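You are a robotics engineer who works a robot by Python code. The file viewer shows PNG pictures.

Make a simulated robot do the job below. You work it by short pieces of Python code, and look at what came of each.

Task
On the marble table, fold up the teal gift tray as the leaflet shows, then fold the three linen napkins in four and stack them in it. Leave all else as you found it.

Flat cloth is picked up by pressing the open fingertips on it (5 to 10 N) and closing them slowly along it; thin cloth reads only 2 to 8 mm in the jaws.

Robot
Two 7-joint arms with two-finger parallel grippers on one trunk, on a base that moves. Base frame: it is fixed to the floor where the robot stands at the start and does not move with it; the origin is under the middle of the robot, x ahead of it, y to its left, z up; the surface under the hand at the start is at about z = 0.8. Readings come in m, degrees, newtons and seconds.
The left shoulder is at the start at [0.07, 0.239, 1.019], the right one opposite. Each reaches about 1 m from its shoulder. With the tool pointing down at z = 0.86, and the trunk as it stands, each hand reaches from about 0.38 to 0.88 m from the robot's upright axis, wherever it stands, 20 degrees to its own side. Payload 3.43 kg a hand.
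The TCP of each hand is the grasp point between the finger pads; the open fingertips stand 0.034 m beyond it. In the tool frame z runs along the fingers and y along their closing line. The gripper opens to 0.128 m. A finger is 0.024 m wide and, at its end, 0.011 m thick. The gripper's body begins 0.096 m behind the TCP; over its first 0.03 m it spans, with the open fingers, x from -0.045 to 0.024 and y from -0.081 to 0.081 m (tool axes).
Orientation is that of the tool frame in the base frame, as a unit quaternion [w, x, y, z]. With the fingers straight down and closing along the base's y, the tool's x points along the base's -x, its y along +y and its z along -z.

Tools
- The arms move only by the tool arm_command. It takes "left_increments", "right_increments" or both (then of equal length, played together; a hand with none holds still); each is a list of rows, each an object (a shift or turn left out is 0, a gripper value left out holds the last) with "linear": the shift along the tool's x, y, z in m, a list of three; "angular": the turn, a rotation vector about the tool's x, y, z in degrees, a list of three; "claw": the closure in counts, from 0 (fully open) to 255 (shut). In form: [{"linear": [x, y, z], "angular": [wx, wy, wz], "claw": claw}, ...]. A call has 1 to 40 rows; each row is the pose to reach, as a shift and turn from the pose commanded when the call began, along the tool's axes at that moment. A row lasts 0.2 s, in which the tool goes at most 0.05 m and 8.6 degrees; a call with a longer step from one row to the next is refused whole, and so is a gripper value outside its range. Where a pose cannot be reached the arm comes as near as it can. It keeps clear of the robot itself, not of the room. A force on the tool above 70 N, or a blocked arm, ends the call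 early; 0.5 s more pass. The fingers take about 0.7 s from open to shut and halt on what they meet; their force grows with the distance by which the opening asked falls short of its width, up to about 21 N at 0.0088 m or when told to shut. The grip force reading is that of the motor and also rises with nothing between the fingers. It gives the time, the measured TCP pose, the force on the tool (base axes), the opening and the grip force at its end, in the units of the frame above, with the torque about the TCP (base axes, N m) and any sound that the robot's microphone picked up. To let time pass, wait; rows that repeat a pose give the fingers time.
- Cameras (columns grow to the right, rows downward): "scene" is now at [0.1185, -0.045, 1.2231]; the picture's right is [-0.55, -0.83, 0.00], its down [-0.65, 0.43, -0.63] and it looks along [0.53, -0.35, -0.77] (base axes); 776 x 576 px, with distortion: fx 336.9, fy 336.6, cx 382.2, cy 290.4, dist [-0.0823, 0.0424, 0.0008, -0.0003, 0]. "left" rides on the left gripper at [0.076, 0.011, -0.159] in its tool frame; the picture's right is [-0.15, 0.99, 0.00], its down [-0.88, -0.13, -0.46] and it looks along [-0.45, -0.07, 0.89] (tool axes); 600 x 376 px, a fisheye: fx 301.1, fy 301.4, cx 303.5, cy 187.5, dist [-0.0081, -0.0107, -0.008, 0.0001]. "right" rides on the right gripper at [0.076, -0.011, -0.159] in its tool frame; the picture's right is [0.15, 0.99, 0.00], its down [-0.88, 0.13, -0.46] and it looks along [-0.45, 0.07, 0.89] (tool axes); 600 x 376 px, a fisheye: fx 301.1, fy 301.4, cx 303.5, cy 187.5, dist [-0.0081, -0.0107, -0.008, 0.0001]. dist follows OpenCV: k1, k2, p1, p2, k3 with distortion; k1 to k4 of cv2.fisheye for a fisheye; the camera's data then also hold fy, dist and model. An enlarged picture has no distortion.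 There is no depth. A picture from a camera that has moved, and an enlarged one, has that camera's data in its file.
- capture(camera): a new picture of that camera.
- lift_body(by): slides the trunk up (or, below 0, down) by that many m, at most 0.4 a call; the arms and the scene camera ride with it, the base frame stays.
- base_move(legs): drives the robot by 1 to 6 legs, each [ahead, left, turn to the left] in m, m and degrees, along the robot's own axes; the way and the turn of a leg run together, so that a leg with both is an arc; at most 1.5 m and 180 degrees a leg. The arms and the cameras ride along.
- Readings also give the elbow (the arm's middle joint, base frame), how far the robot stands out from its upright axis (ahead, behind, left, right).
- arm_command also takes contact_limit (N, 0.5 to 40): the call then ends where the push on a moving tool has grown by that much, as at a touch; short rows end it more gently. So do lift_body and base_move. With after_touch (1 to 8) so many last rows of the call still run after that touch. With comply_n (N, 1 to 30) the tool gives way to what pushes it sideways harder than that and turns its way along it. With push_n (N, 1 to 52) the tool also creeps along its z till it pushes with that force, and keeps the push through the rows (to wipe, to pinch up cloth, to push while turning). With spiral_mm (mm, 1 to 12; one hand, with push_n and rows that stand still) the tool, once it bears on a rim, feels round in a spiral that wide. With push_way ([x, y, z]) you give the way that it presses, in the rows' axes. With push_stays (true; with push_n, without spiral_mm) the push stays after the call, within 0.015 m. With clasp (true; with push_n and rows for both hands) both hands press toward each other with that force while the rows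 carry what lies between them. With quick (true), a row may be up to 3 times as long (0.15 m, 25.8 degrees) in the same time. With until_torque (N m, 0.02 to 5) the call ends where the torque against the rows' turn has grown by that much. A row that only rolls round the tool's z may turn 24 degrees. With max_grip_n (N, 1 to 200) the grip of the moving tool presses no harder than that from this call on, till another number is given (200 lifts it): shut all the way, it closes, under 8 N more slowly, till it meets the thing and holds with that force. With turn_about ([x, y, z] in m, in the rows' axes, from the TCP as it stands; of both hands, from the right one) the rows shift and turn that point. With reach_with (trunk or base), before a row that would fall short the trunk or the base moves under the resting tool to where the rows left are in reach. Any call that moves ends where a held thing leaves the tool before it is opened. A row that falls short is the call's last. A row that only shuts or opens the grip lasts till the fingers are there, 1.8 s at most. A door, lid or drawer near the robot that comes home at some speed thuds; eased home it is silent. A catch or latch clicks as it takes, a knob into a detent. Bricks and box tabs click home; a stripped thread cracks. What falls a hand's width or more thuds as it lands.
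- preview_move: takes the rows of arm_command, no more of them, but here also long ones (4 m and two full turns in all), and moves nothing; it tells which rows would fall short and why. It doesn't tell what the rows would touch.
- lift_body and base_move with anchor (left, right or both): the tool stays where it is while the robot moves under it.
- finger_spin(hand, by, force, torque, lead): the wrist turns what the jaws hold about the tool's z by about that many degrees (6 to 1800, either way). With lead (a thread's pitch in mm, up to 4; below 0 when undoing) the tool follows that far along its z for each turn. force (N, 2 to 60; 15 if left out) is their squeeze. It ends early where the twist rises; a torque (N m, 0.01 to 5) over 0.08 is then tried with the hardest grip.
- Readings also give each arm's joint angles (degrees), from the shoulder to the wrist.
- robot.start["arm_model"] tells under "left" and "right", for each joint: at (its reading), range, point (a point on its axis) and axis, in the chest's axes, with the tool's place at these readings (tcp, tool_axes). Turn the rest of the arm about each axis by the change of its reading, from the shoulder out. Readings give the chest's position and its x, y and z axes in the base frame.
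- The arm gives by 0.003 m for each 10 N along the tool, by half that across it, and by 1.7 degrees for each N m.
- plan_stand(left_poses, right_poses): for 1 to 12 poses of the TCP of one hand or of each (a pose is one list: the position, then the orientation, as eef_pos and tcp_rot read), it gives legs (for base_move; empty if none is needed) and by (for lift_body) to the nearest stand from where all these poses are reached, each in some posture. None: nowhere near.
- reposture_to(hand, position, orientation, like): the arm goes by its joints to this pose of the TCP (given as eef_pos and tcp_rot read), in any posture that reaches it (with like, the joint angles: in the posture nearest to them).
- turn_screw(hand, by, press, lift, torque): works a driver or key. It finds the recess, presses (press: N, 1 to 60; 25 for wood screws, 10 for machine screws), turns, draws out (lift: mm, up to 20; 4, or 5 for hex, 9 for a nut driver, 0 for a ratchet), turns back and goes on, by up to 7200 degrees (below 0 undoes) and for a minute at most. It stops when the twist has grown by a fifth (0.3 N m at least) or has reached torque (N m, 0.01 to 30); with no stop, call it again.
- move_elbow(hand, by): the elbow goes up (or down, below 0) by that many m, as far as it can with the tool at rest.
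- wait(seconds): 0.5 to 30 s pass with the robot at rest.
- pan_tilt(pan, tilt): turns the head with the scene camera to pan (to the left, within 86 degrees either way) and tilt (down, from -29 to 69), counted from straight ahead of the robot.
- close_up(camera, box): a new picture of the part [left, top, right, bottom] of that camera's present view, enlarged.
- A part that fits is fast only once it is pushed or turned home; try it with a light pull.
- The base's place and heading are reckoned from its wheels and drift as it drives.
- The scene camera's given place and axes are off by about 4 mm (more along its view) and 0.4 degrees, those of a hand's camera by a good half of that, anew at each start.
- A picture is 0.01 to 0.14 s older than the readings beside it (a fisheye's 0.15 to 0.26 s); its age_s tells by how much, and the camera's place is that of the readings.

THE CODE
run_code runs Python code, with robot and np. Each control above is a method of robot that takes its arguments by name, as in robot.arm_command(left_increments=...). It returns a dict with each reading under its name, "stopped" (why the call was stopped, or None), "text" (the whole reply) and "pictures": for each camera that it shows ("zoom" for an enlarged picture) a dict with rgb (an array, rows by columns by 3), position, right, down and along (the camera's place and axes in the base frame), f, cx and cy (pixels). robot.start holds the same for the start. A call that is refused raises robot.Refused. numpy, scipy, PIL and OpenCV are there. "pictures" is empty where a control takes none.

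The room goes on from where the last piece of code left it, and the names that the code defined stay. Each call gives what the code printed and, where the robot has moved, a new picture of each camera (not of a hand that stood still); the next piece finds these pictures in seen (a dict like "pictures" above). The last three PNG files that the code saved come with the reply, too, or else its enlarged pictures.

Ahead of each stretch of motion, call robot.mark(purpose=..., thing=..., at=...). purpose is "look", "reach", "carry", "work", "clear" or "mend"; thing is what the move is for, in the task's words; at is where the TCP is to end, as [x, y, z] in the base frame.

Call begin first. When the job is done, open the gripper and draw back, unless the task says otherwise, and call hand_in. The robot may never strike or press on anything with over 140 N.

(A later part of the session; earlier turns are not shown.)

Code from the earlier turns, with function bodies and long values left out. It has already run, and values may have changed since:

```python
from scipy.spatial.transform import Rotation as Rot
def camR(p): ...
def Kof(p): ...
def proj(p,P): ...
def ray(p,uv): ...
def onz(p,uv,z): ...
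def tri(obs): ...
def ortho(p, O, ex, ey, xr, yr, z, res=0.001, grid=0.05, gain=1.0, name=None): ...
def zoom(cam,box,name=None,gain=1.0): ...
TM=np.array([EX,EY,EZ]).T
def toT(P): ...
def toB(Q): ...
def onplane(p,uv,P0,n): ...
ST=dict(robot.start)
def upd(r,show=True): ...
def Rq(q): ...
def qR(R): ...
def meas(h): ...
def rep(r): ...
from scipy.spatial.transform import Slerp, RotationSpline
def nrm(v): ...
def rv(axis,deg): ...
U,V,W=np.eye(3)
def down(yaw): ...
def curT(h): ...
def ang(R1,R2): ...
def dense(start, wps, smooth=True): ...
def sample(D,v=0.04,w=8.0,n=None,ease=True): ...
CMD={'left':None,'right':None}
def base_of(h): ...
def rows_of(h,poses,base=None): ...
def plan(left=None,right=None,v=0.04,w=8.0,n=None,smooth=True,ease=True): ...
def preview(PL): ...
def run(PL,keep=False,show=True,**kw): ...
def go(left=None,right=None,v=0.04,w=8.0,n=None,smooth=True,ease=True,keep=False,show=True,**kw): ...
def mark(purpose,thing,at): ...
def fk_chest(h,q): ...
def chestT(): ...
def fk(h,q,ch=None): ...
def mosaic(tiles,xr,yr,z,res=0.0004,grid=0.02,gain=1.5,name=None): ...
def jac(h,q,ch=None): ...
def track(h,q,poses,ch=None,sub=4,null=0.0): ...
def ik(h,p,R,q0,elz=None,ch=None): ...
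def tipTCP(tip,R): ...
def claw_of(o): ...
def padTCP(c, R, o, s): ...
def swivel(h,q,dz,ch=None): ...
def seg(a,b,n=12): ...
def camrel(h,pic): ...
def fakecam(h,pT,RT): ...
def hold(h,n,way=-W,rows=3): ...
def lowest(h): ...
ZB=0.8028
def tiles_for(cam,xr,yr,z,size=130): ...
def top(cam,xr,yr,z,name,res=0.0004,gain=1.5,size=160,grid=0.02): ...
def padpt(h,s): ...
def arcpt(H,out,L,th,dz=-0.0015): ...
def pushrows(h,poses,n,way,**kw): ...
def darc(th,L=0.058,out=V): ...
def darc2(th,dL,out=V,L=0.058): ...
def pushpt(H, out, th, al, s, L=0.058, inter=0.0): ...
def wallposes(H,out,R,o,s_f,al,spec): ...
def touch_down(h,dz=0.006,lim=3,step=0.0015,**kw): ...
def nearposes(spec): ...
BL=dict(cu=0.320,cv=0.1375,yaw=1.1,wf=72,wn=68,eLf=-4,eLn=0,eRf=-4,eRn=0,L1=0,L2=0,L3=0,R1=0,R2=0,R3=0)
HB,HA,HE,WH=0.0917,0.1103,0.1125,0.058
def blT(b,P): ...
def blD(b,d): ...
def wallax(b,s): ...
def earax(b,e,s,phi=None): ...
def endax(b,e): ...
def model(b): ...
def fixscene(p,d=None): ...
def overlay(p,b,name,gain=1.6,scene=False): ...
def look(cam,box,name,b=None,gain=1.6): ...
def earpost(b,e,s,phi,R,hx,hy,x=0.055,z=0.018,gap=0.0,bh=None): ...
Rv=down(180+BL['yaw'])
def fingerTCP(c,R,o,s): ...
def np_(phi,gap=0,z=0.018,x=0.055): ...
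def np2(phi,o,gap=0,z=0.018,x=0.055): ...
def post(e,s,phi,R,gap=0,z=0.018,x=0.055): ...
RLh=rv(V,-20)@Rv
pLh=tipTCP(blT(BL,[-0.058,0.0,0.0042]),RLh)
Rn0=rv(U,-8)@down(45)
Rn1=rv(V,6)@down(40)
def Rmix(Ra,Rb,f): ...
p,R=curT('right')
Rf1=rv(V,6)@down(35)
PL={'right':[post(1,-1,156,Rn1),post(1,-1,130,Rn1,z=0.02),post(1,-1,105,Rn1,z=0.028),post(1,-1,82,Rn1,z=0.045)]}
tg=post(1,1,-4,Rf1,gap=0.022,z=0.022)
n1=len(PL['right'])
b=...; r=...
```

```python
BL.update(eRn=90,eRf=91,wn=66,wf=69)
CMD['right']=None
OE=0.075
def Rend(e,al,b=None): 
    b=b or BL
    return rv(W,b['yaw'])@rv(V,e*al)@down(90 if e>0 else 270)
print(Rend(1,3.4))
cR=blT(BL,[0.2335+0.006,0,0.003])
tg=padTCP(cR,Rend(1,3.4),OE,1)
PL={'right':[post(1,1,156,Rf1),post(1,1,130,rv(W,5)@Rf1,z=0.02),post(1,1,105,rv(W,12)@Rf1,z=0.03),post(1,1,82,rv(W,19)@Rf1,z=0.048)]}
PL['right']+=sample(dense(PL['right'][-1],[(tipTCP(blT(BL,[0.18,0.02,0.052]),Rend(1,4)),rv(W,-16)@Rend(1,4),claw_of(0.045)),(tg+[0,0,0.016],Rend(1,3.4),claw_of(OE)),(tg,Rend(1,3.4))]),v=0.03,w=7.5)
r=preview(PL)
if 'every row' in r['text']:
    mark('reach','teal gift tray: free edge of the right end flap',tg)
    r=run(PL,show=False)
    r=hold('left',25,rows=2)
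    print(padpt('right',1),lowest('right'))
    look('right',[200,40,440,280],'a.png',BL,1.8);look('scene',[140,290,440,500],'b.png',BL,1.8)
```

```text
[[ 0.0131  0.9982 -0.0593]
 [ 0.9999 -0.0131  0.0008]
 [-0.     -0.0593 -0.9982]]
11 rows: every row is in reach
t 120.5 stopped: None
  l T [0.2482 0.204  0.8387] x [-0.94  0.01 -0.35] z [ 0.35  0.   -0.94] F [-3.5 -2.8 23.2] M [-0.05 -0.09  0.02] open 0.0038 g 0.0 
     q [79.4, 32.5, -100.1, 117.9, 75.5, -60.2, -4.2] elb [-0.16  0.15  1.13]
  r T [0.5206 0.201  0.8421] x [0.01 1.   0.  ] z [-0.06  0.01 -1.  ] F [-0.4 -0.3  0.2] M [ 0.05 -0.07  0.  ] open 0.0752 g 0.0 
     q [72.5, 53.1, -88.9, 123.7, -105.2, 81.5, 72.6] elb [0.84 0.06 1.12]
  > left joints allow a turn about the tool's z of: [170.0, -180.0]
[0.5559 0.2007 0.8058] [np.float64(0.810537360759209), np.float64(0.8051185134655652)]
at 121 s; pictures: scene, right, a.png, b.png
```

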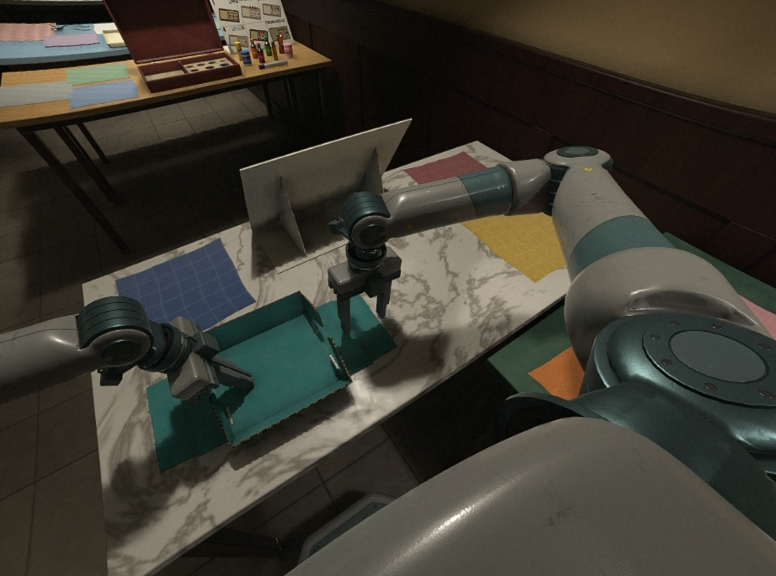

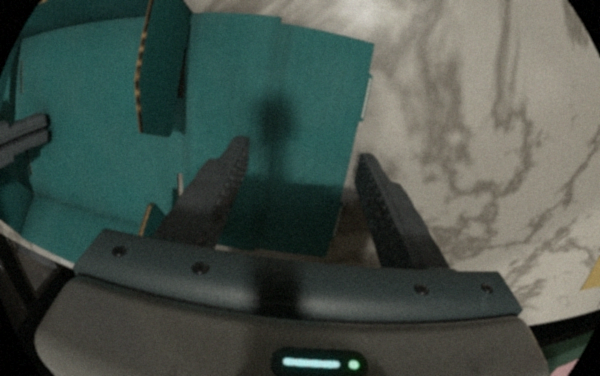

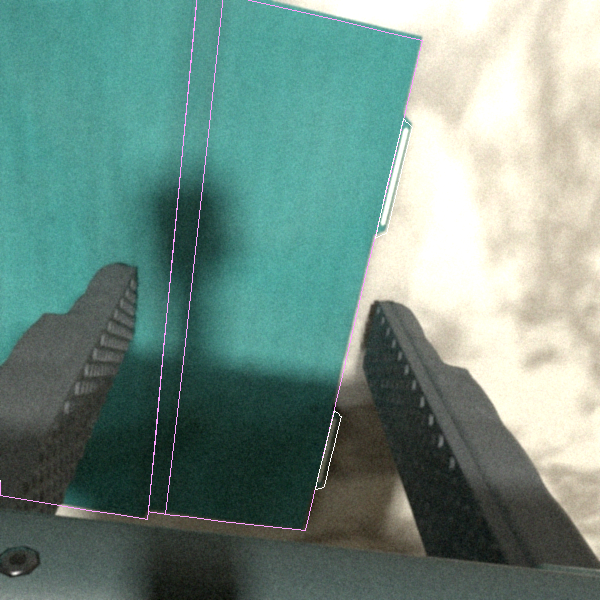

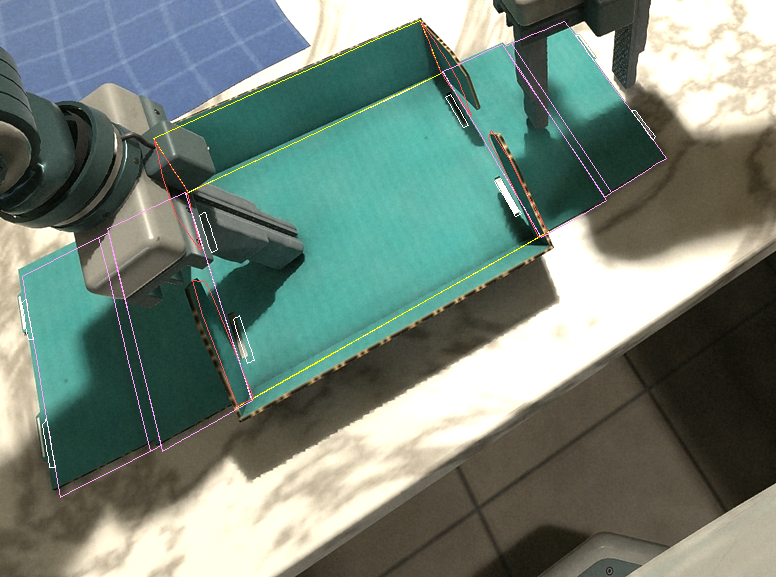

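```python
udir=blD(BL,U)
mark('reach','teal gift tray: free edge of the right end flap',tg-[0.005,0,0.005])
r=touch_down('right',dz=0.008);print(r['stopped'],padpt('right',1),lowest('right'))
if r['stopped']:
    p,R=curT('right')
    r=pushrows('right',[(p-udir*0.003+[0,0,-0.0003],R),(p-udir*0.006+[0,0,-0.0006],R)]+[(p-udir*0.007+[0,0,-0.0006],R)]*3,9,-udir)
    print(padpt('right',1),lowest('right'))
    F=np.array(r['right_contact_force'])@TM
    if F[0]>6 and lowest('right')[1]<0.8012:
        p0,R0=curT('right');c0=padpt('right',1)
        poses=[(p0+darc2(th,dL,udir,0.121),R0) for th,dL in[(1,0),(3,0.0002),(6,0.0005),(11,0.001),(17,0.0014),(24,0.0016),(30,0.0016)]]
        mark('work','teal gift tray: fold up the right end wall',poses[-1][0])
        r=run({'right':poses},keep=True);print(padpt('right',1))
        b=dict(BL);b.update(R1=25,R2=5,R3=5)
        look('right',[200,40,440,280],'a.png',b,1.8);look('scene',[280,270,440,400],'b.png',b,1.8)
```

```text
stopped in row 6 (right hand): the force on the tool changed by as much as was asked; the commanded pose now lies on the row's line, as far along as the tool got [0.5567 0.2006 0.8009] [np.float64(0.8055612273436509), np.float64(0.8003420977033037)]
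t 123.3 stopped: None
  l T [0.2482 0.204  0.8387] x [-0.94  0.01 -0.34] z [ 0.34  0.   -0.94] F [-4.8 -3.5 24.4] M [-0.08 -0.02  0.  ] open 0.0038 g 0.0 
     q [79.4, 32.5, -100.1, 117.8, 75.7, -60.4, -4.3] elb [-0.16  0.15  1.13]
  r T [0.5136 0.2014 0.8367] x [0.02 1.   0.  ] z [-0.05  0.   -1.  ] F [ 8.6 -0.9  1.5] M [ 0.05 -0.28 -0.07] open 0.0773 g 3.9 
     q [72.1, 51.3, -89.1, 123.2, -106.1, 82.5, 74.2] elb [0.84 0.07 1.11]
  > right joints allow a turn about the tool's z of: [100.0, -250.0]
[0.5506 0.2008 0.8009] [np.float64(0.8045467297191555), np.float64(0.8004098729310902)]
t 125.3 stopped: None
  l T [0.2481 0.2041 0.8387] x [-0.94  0.01 -0.35] z [ 0.35  0.   -0.94] F [-3.2 -3.6 24.3] M [-0.03 -0.08  0.03] open 0.0038 g 0.1 
     q [79.4, 32.5, -100.1, 117.9, 75.7, -60.2, -4.3] elb [-0.16  0.15  1.12]
  r T [0.4945 0.2014 0.8963] x [0.01 1.   0.  ] z [-0.06  0.   -1.  ] F [-0.5  0.7 -0.1] M [-0.13 -0.08  0.01] open 0.0752 g 0.0 
     q [76.9, 49.9, -85.3, 125.8, -99.4, 87.1, 77.0] elb [0.83 0.09 1.14]
  > right joints allow a turn about the tool's z of: [90.0, -250.0]
[0.53   0.2011 0.8601]
at 125 s; pictures: scene, right, a.png, b.png
```

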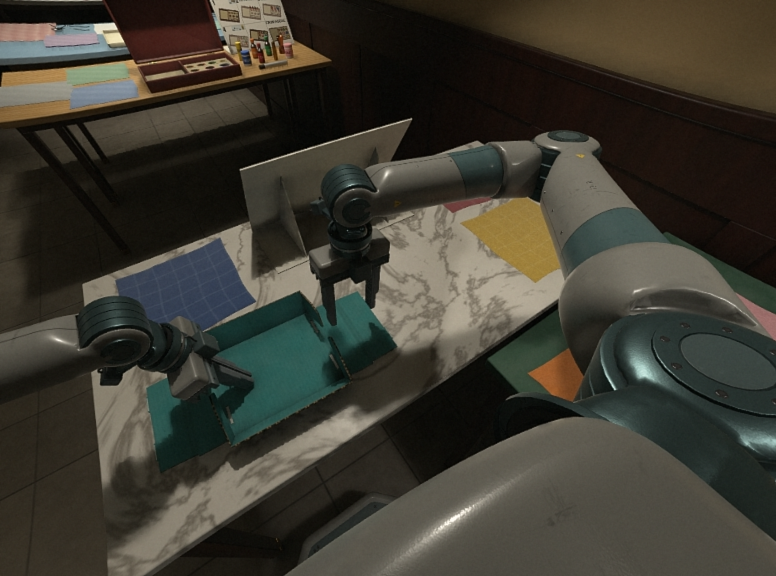

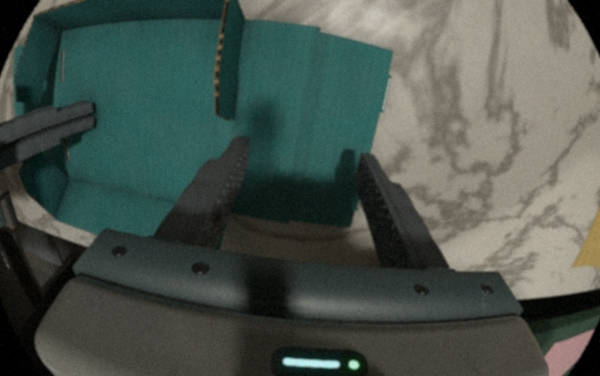

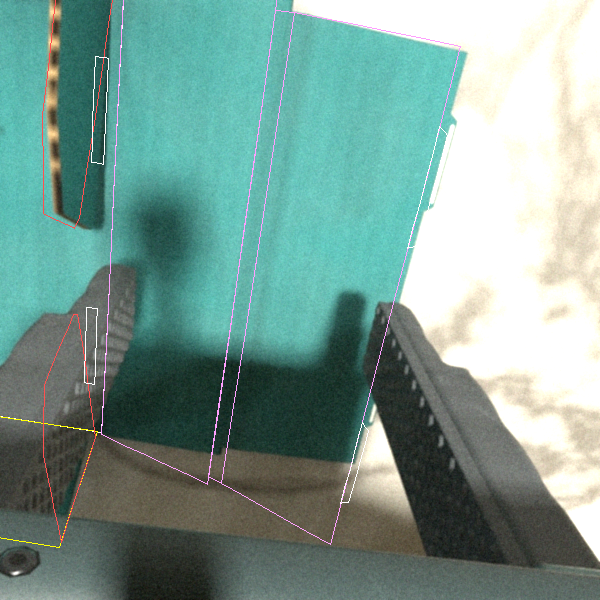

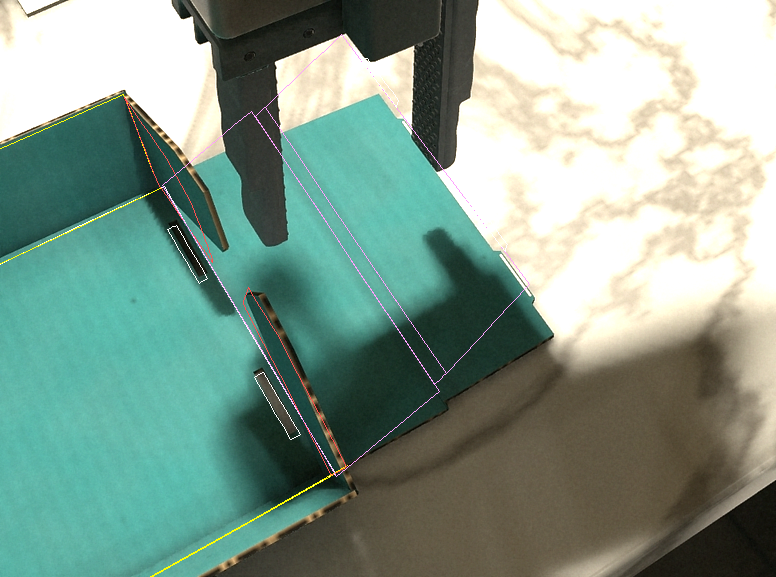

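```python
b=dict(BL)
pz=look('scene',[350,315,410,360],'a.png',None,2.2)
pz2=look('right',[330,20,430,120],'b.png',b,1.5)
pz3=look('right',[290,150,390,250],'c.png',b,2.5)
```

```text
at 125 s; pictures: a.png, b.png, c.png
```

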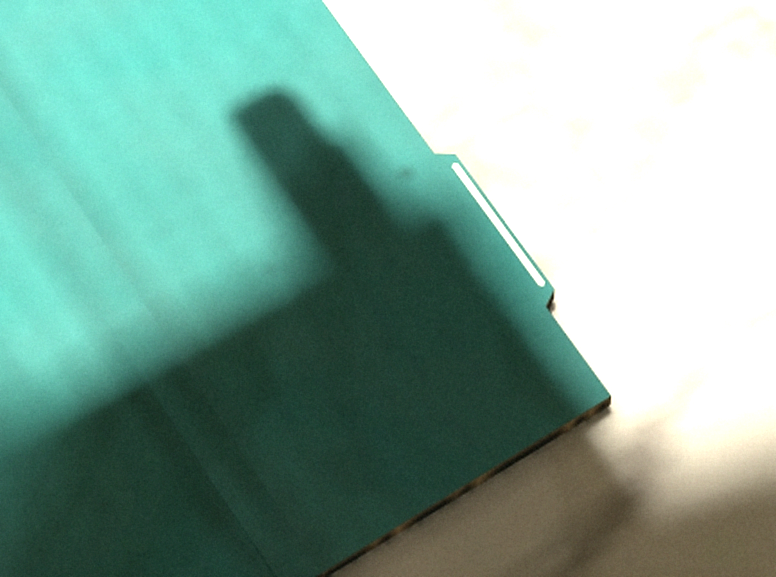

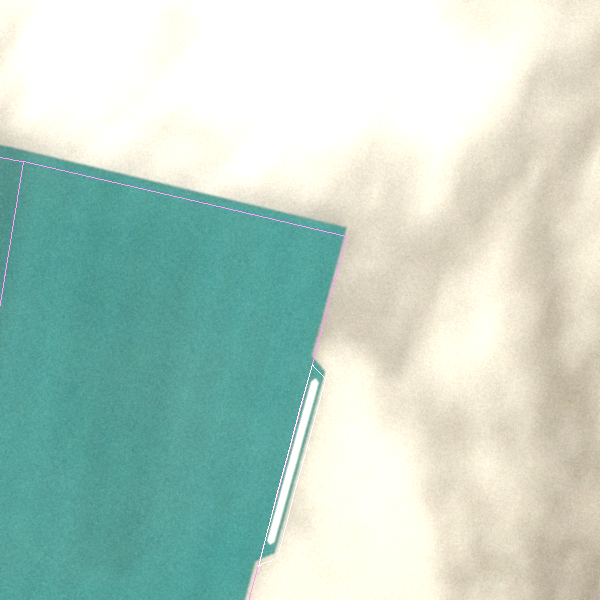

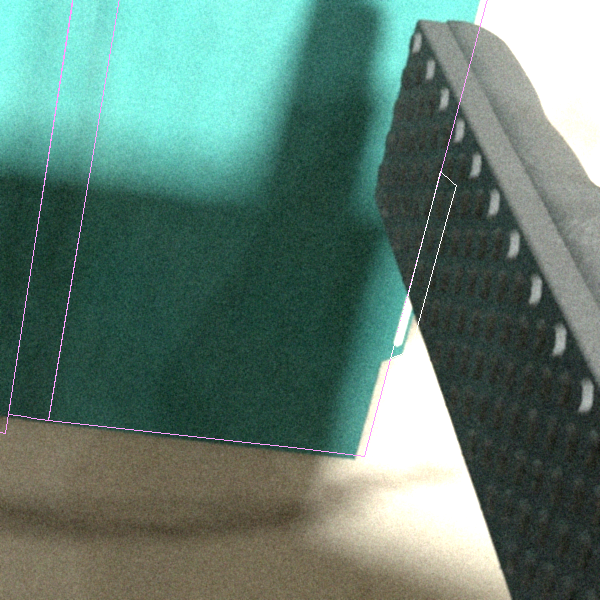

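```python
p=look('scene',[140,290,440,500],'a.png',BL,1.8)
p=look('scene',[345,300,410,365],'b.png',BL,1.2)
```

```text
at 125 s; pictures: a.png, b.png
```

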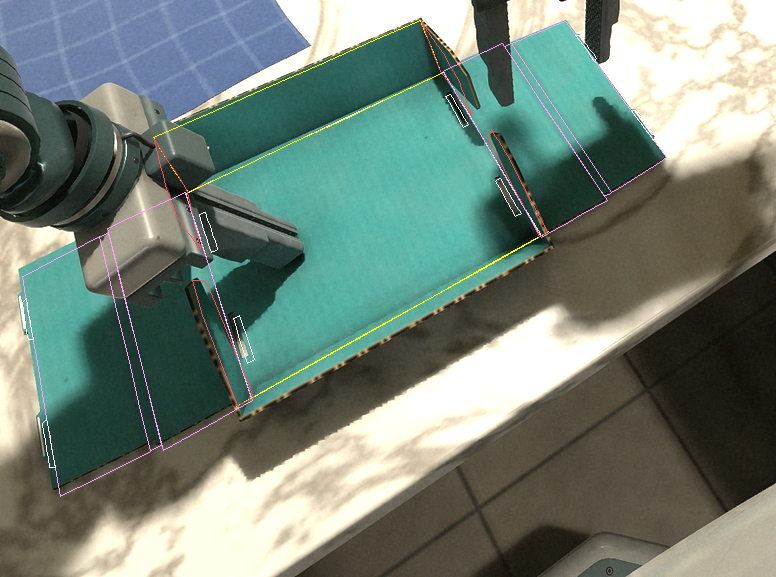

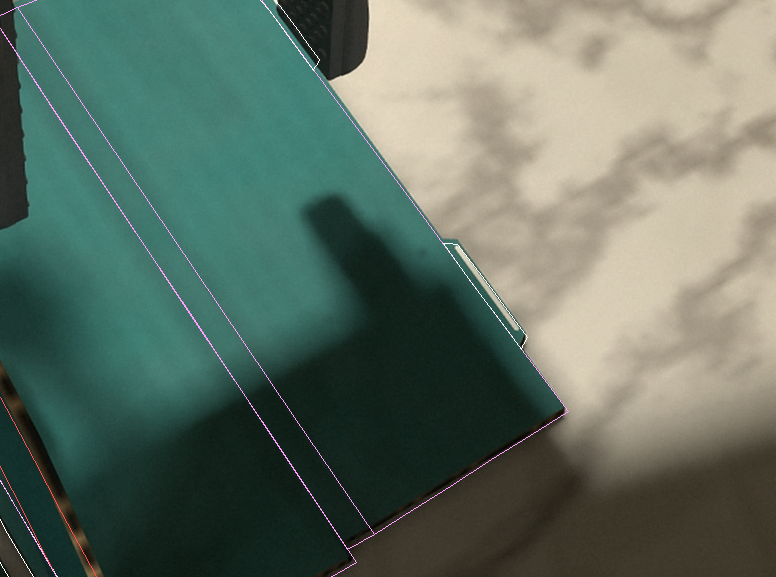

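```python
OE=0.085
def Rwalk(e,al,roll,yb):
    # e=+1 right flap (right hand), e=-1 left flap (left hand); roll>0: top of the hand toward +v; yb: near corner leads
    return rv(W,BL['yaw']-e*yb)@rv(U,-roll)@rv(V,e*al)@down(90 if e>0 else 270)
def cornerA(e,o): return np.array([-0.012*e,o/2,0.034])
def TCP_A(c,R,e,o): return np.array(c)-R@cornerA(e,o)
def curA(h,e):
    p,R=curT(h);return p+R@cornerA(e,ST[h+'_opening'])
R0=Rwalk(1,2.4,0,3)
print(R0@cornerA(1,OE))
cA=blT(BL,[0.2335+0.005,-0.012,0.002])
CMD['right']=None
mark('mend','teal gift tray: right end flap slipped off the pad',TCP_A(cA,R0,1,OE))
r=go(right=[(TCP_A(cA+[0,0,0.022],R0,1,OE),R0,claw_of(OE)),(TCP_A(cA,R0,1,OE),R0)],v=0.025,show=False)
r=touch_down('right',dz=0.008);print(r['stopped'],curA('right',1),lowest('right'))
if r['stopped']:
    p,R=curT('right')
    r=pushrows('right',[(p-udir*0.003+[0,0,-0.0003],R),(p-udir*0.006+[0,0,-0.0006],R)]+[(p-udir*0.007+[0,0,-0.0006],R)]*3,10,-udir)
    print(curA('right',1),lowest('right'))
    F=np.array(r['right_contact_force'])@TM
    if F[0]>6 and lowest('right')[1]<0.8012:
        p0,R0=curT('right');A0=curA('right',1);oo=ST['right_opening']
        ax=udir
        poses=[]
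        for th,ro in[(1,0),(3,0),(5.5,1),(7.5,4),(9,8),(10,12),(10.7,16),(11,19),(11,20)]:
            R=rv(ax,-ro)@R0;poses.append((TCP_A(A0+darc2(th,0,udir,0.121),R,1,oo),R))
        mark('work','teal gift tray: fold up the right end wall',poses[-1][0])
        r=pushrows('right',poses,10,-udir);print(curA('right',1),lowest('right'))
        b=dict(BL);b.update(R1=7,R2=4,R3=4)
        look('right',[280,80,440,240],'a.png',b,1.8);look('scene',[320,280,420,370],'b.png',b,1.4)
```

```text
[ 0.0402 -0.0147 -0.0357]
stopped in row 6 (right hand): the force on the tool changed by as much as was asked; the commanded pose now lies on the row's line, as far along as the tool got [0.5568 0.1879 0.8006] [np.float64(0.8040093944118791), np.float64(0.8002735746911352)]
t 129.8 stopped: None
  l T [0.2482 0.2041 0.8387] x [-0.94  0.01 -0.34] z [ 0.34  0.   -0.94] F [-5.2 -3.6 24.3] M [-0.04 -0.01  0.  ] open 0.0038 g 0.1 
     q [79.5, 32.5, -100.1, 117.9, 75.8, -60.4, -4.3] elb [-0.16  0.15  1.13]
  r T [0.5078 0.2027 0.8357] x [ 0.07  1.   -0.  ] z [-0.03 -0.   -1.  ] F [12.4 -1.3  2.9] M [ 0.09 -0.2   0.08] open 0.0878 g 6.6 
     q [72.0, 49.8, -88.9, 122.8, -106.2, 84.2, 78.0] elb [0.83 0.08 1.11]
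  > right joints allow a turn about the tool's z of: [100.0, -250.0]
[0.5498 0.1878 0.8005] [np.float64(0.8029159690302445), np.float64(0.8001911587149952)]
t 132.2 stopped: None
  l T [0.2481 0.2041 0.8387] x [-0.94  0.01 -0.34] z [ 0.34  0.   -0.94] F [-4.3 -3.5 24.7] M [-0.05 -0.02  0.03] open 0.0038 g 0.0 
     q [79.5, 32.5, -100.1, 117.9, 75.7, -60.4, -4.2] elb [-0.16  0.15  1.13]
  r T [0.5059 0.2131 0.8518] x [ 0.06  0.94 -0.34] z [-0.04 -0.34 -0.94] F [ 6.8 -1.3  1. ] M [-0.01 -0.37  0.2 ] open 0.0868 g 3.6 
     q [74.0, 44.3, -87.1, 106.1, -84.9, 92.6, 66.1] elb [0.8  0.11 1.11]
  > right joints allow a turn about the tool's z of: [100.0, -230.0]
[0.5473 0.1874 0.8234] [np.float64(0.8163443360198561), np.float64(0.8150313909500219)]
at 132 s; pictures: scene, right, a.png, b.png
```

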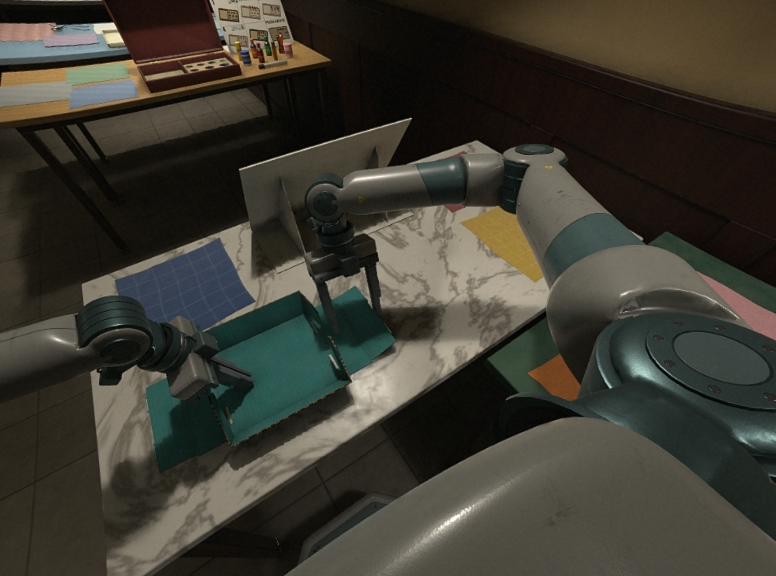

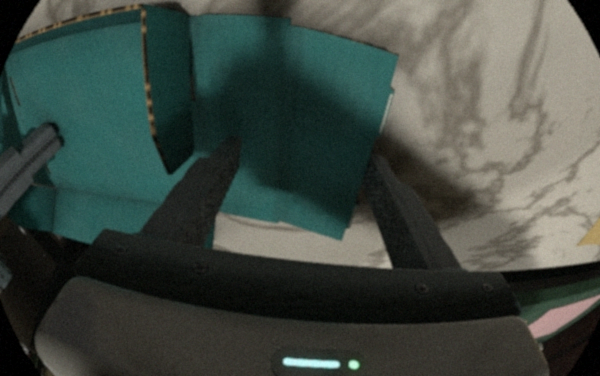

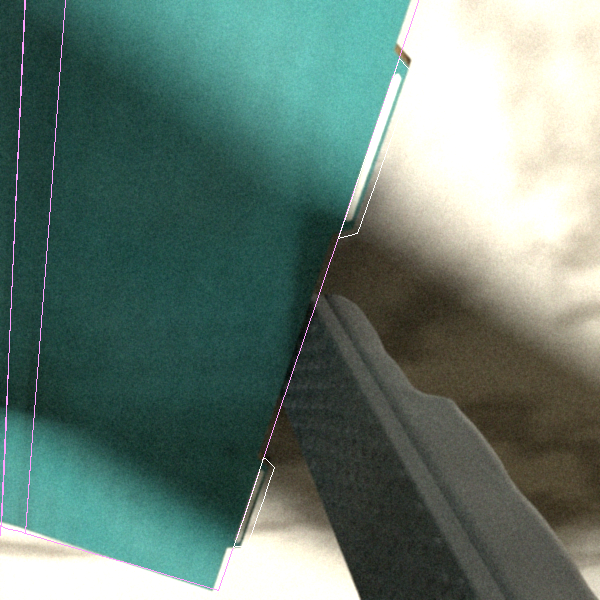

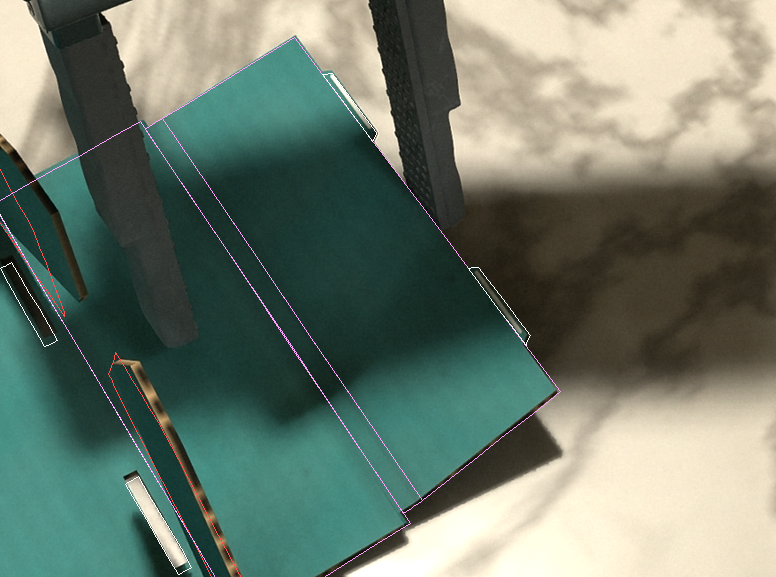

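```python
def cornerB(e,o): return np.array([0.012*e,o/2,0.034])
def endposes(e,spec,o,L=0.1198):
    out=[];ud=blD(BL,e*U)
    for th,al,ro,yb,s,i in spec:
        R=rv(W,BL['yaw']-e*yb)@rv(V,e*al)@rv(U,-ro)@down(90 if e>0 else 270)
        c=pushpt(blT(BL,[e*HE,0.0105,0]),ud,th,al,s,L=L,inter=i)
        out.append((c-R@cornerB(e,o),R))
    return out
p,R=curT('right');oo=ST['right_opening']
print('B now',p+R@cornerB(1,oo),'nominal',pushpt(blT(BL,[HE,0.0105,0]),udir,11,2.4,0.008,L=0.1198))
spec=[(12,3,20,1,.008,0.001),(15,5,20,-1,.008,0.001),(20,8,20,-1,.008,0.001),(27,11,20,-1,.008,0.001),(35,13,18,-1,.010,0.001),(43,15,15,0,.012,0.0005),(50,15,12,0,.014,0)]
poses=endposes(1,spec,oo);print(poses[0][0]-p)
CMD['right']=None
mark('work','teal gift tray: fold up the right end wall',poses[-1][0])
r=run({'right':poses},keep=True)
b=dict(BL);b.update(R1=44,R2=6,R3=6)
look('scene',[280,250,420,390],'b.png',b,1.6);
```

```text
B now [0.5487 0.2099 0.8152] nominal [0.5479 0.2105 0.8149]
[-0.0009 -0.001   0.0035]
t 134.2 stopped: None
  l T [0.2481 0.2042 0.8387] x [-0.94  0.01 -0.35] z [ 0.35  0.   -0.94] F [-4.1 -3.7 24.8] M [-0.04 -0.08  0.02] open 0.0038 g 0.0 
     q [79.5, 32.5, -100.0, 117.9, 75.7, -60.3, -4.3] elb [-0.16  0.15  1.12]
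  r T [0.4709 0.2075 0.9257] x [-0.04  0.98 -0.2 ] z [-0.26 -0.2  -0.94] F [2.1 0.6 0.5] M [-0.03 -0.18  0.03] open 0.0854 g 1.3 
     q [75.6, 49.6, -78.9, 116.1, -81.4, 84.9, 65.2] elb [0.83 0.09 1.13]
  > right joints allow a turn about the tool's z of: [110.0, -230.0]
at 134 s; pictures: scene, right, b.png
```

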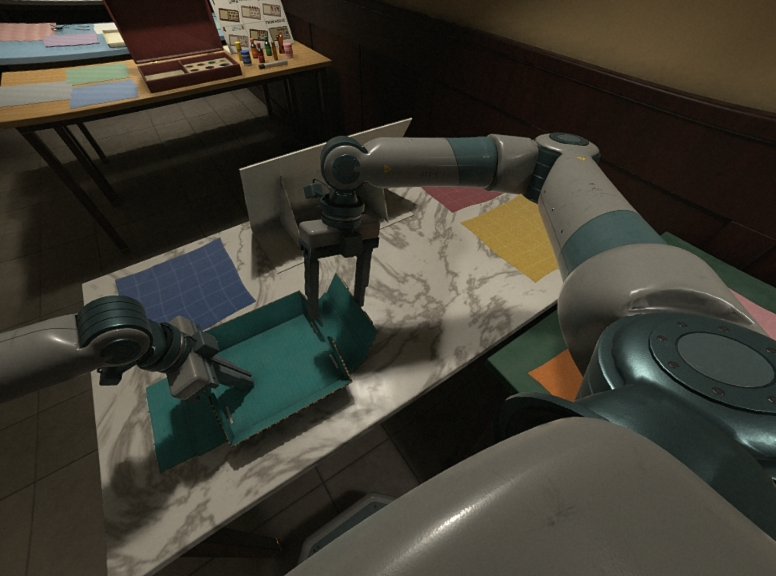

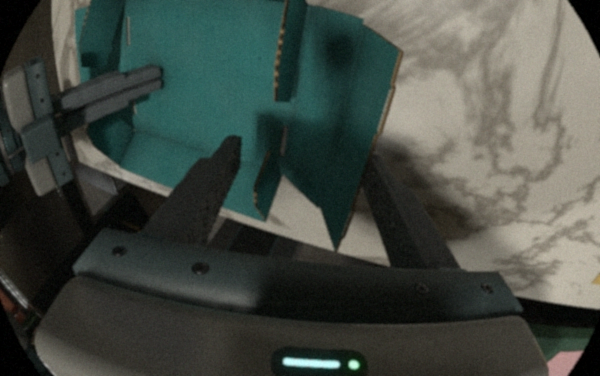

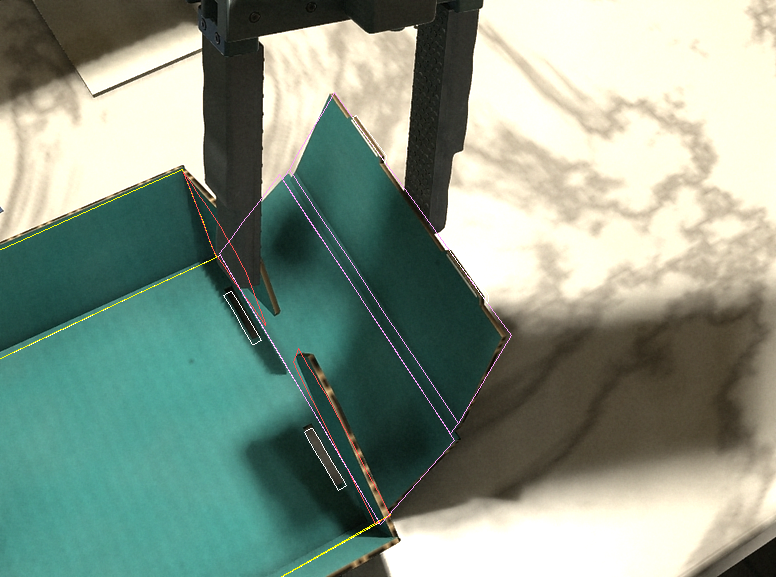

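```python
spec=[(59,15,8,0,.016,0),(68,15,4,0,.017,0),(77,15,1,0,.018,0),(86,15,0,0,.018,0),(93,15,0,0,.018,0),(97,15,0,0,.018,0)]
poses=endposes(1,spec,oo)
mark('work','teal gift tray: fold up the right end wall',poses[-1][0])
r=run({'right':poses},keep=True)
b=dict(BL);b.update(R1=89,R2=8,R3=6)
look('scene',[260,250,400,400],'b.png',b,1.8);look('right',[180,0,440,260],'a.png',b,2.2);
```

```text
t 135.8 stopped: None
  l T [0.2481 0.2042 0.8387] x [-0.94  0.01 -0.35] z [ 0.35  0.   -0.94] F [-3.5 -3.4 24.3] M [ 0.   -0.05  0.04] open 0.0038 g 0.1 
     q [79.4, 32.5, -100.0, 117.9, 75.6, -60.3, -4.2] elb [-0.16  0.15  1.12]
  r T [0.3846 0.2015 0.9497] x [ 0.01  1.   -0.  ] z [-0.26  0.   -0.97] F [ 1.6  0.1 -1.1] M [-0.1  -0.02 -0.01] open 0.0858 g 1.1 
     q [78.8, 40.7, -79.7, 125.3, -93.9, 82.1, 85.1] elb [0.78 0.13 1.14]
  > right joints allow a turn about the tool's z of: [80.0, -250.0]
at 136 s; pictures: scene, right, b.png, a.png
```

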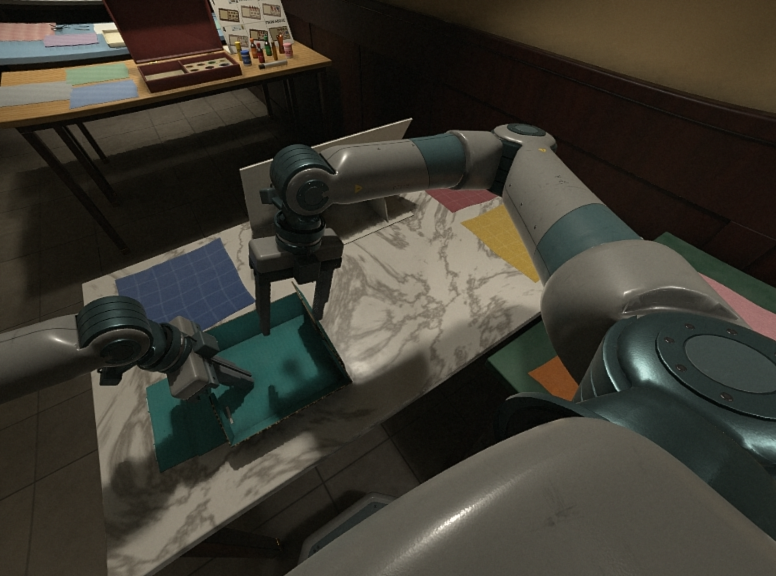

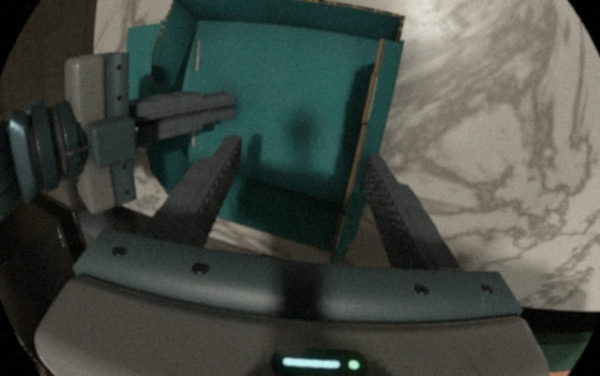

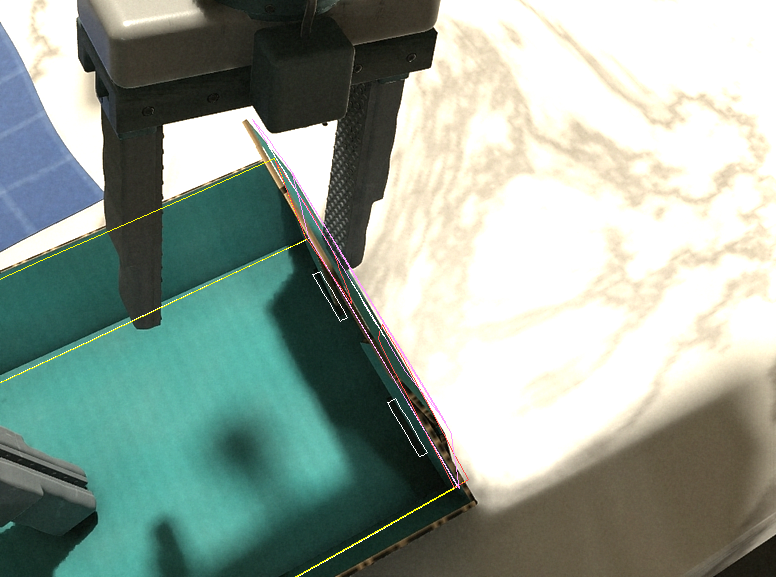

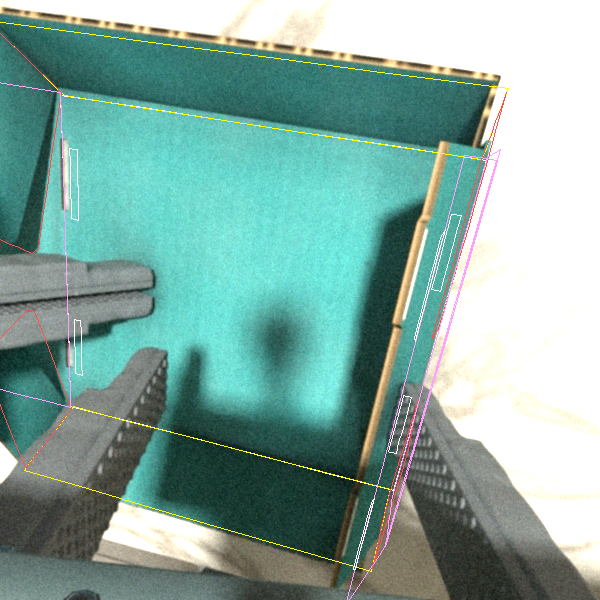

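```python
poses=endposes(1,[(88,15,0,0,.017,0),(74,15,0,0,.014,0),(60,15,0,0,.009,0),(50,15,0,0,.002,0)],oo)
RA=rv(rv(W,25)@V,17)@down(25)
pA=tipTCP(blT(BL,[0.052,0,0.0036]),RA)
last=poses[-1]
rest=sample(dense((last[0],last[1],claw_of(OE)),[(last[0]+[-0.004,0,0.022],rv(W,-9)@last[1],claw_of(0.07)),(tipTCP(blT(BL,[0.10,0,0.108]),RA),Rmix(last[1],RA,0.55),claw_of(0.02)),(pA+[0.012,0,0.055],Rmix(last[1],RA,0.85),claw_of(0.005)),(pA+[0,0,0.005],RA)]),v=0.04,w=8)
PL={'right':poses+rest}
r=preview(PL)
if 'every row' in r['text']:
    mark('clear','teal gift tray: right end wall',last[0])
    r=run({'right':poses},keep=True,show=False)
    b=dict(BL);b.update(R1=42,R2=0,R3=0)
    look('scene',[280,250,420,390],'b.png',b,1.6)
    mark('reach','teal gift tray: base, to hold it down',pA)
    r=run({'right':rest},show=False);print(lowest('right'))
    p,R=curT('right');CMD['right']=None;dz=min(lowest('right'))-ZB
    mark('work','teal gift tray: hold the base down',pA)
    r=pushrows('right',[(p-[0,0,dz*0.7],R)]+[(p-[0,0,dz+0.003],R)]*3,25,-W,push_stays=True);print(lowest('right'))
```

```text
14 rows: every row is in reach
[np.float64(0.8091743959454799), np.float64(0.80912509673969)]
t 141.0 stopped: None
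  l T [0.2479 0.204  0.8387] x [-0.94  0.01 -0.35] z [ 0.35  0.   -0.94] F [-2.  -1.6 26.4] M [-0.05 -0.09 -0.01] open 0.0038 g 0.1 
     q [79.3, 32.6, -100.0, 117.7, 75.5, -60.0, -4.6] elb [-0.16  0.15  1.12]
  r T [0.3748 0.2078 0.8386] x [ 0.87  0.4  -0.3 ] z [-0.27 -0.12 -0.95] F [ 2.6 -4.2 29. ] M [-0.15 -0.11 -0.02] open 0.0049 g 0.1 
     q [68.3, 38.1, -83.7, 114.5, -97.6, 76.7, 140.3] elb [0.76 0.13 1.07]
  > right joints allow a turn about the tool's z of: [30.0, -310.0]
[np.float64(0.8025797762740063), np.float64(0.8025111763012023)]
at 141 s; pictures: scene, right, b.png
```

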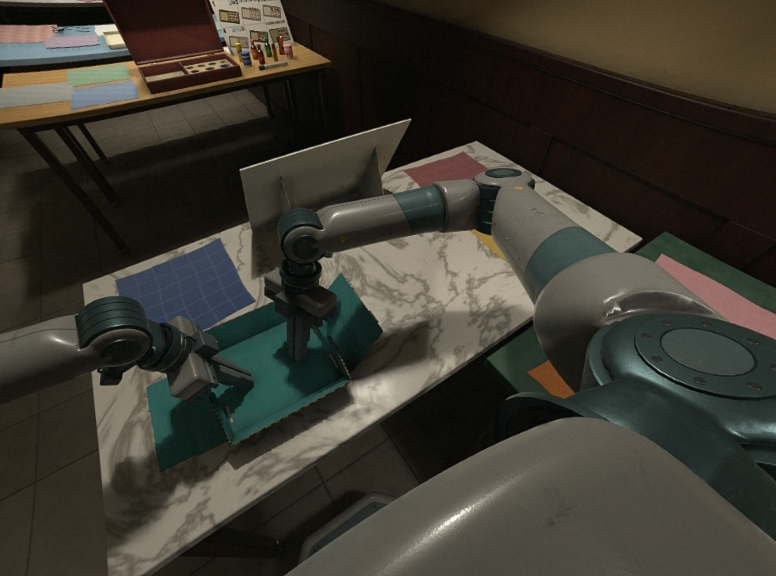

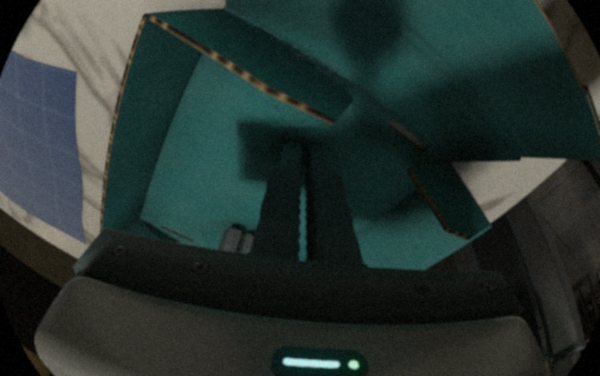

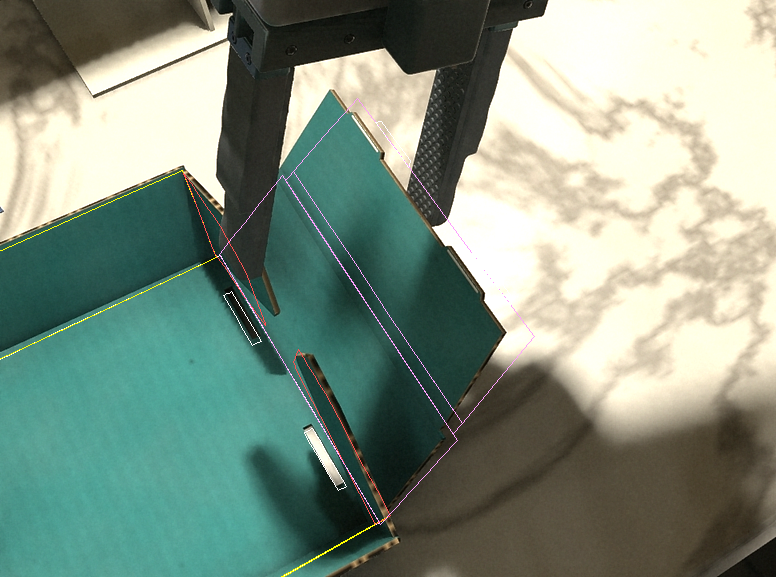

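```python
BL.update(R1=43,wn=65,wf=66)
R0=Rwalk(-1,2.6,0,3)
cA=blT(BL,[-0.2335-0.006,-0.012,0.003])
tg=TCP_A(cA,R0,-1,OE)
CMD['left']=None
p,R=curT('left')
PL=plan(left=[(p+[0.004,0,0.05],Rmix(R,R0,0.18)),(tipTCP(blT(BL,[-0.085,0,0.098]),R0),Rmix(R,R0,0.38)),(tipTCP(blT(BL,[-0.17,0,0.09]),R0),Rmix(R,R0,0.65),claw_of(0.03)),(tg+[0,0,0.03],Rmix(R,R0,0.93),claw_of(OE)),(tg,R0)],v=0.04,w=8)
r=preview(PL)
print(track('left',ST['left_joint angles'],PL['left'])[-1])
if 'every row' in r['text']:
    mark('reach','teal gift tray: free edge of the left end flap',tg)
    r=run(PL);print(curA('left',-1),lowest('left'))
    look('left',[200,0,440,270],'a.png',BL,1.6)
```

```text
13 rows: every row is in reach
(array([ 81.0608,  40.2454, -99.5323, 119.3457,  76.9287, -77.7332,  82.2591]), np.float64(8.0932401600285e-13), array([-0.2125,  0.119 ,  1.1415]))
t 144.0 stopped: None
  l T [0.1183 0.2075 0.8357] x [ 0.03 -1.   -0.  ] z [ 0.03  0.   -1.  ] F [-0.3 -0.5 13.2] M [ 0.14  0.24 -0.25] open 0.0847 g 0.0 
     q [79.7, 40.3, -98.6, 119.9, 75.5, -79.1, 82.6] elb [-0.21  0.12  1.13]
  r T [0.3747 0.2078 0.8386] x [ 0.87  0.4  -0.3 ] z [-0.27 -0.12 -0.95] F [ 3.4 -2.3 24.8] M [-0.09 -0.12 -0.01] open 0.0049 g 0.0 
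     q [68.3, 38.1, -83.7, 114.8, -97.8, 76.7, 140.6] elb [0.76 0.13 1.07]
  > left joints allow a turn about the tool's z of: [260.0, -90.0]
[0.0774 0.1942 0.8004] [np.float64(0.8029732935393188), np.float64(0.8001435273766231)]
at 144 s; pictures: scene, left, a.png
```

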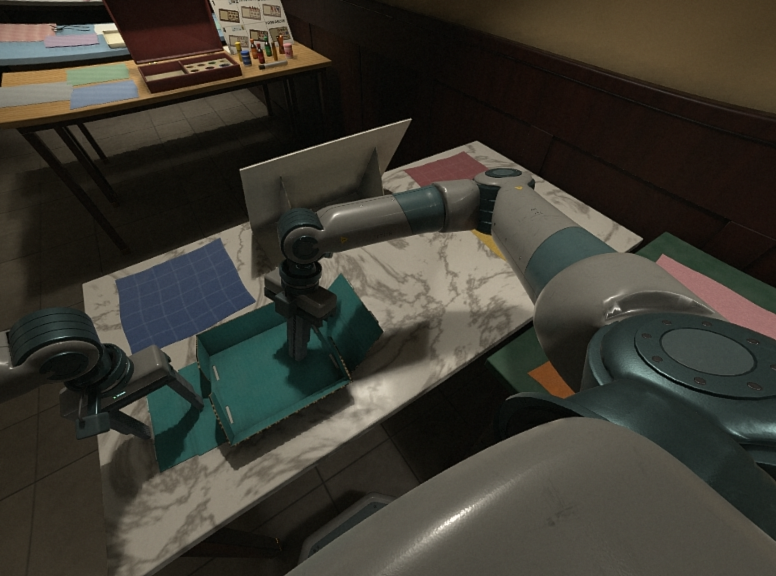

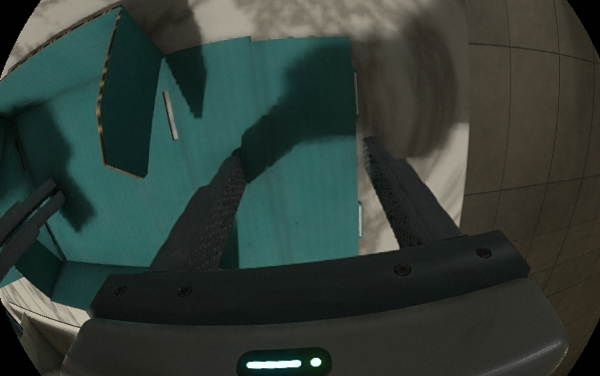

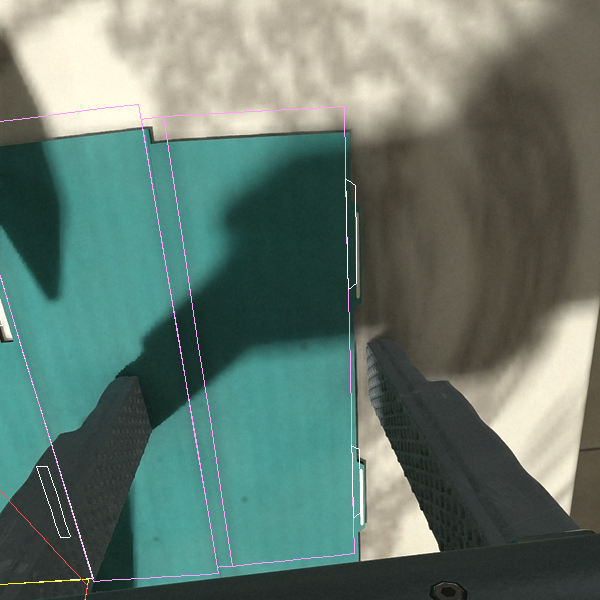

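```python
def base_of(h):
    if CMD[h] is not None: return CMD[h]
    p,R=curT(h);F=np.array(ST[h+'_contact_force'])@TM
    if np.linalg.norm(F)>5 and USEC: 
        z=R[:,2];p=p-(0.00015*F+0.00015*z*(z@F))
    return p,R
USEC=False
TLb=top('left',(0.05,0.30),(0.09,0.33),ZB,'a.png',res=0.0003,grid=0.01)
TRb=top('right',(0.2,0.50),(0.09,0.33),ZB,'b.png',res=0.0003,grid=0.01,gain=2.5)
look('scene',[140,290,440,500],'c.png',BL,1.8);
```

```text
at 144 s; pictures: a.png, b.png, c.png
```

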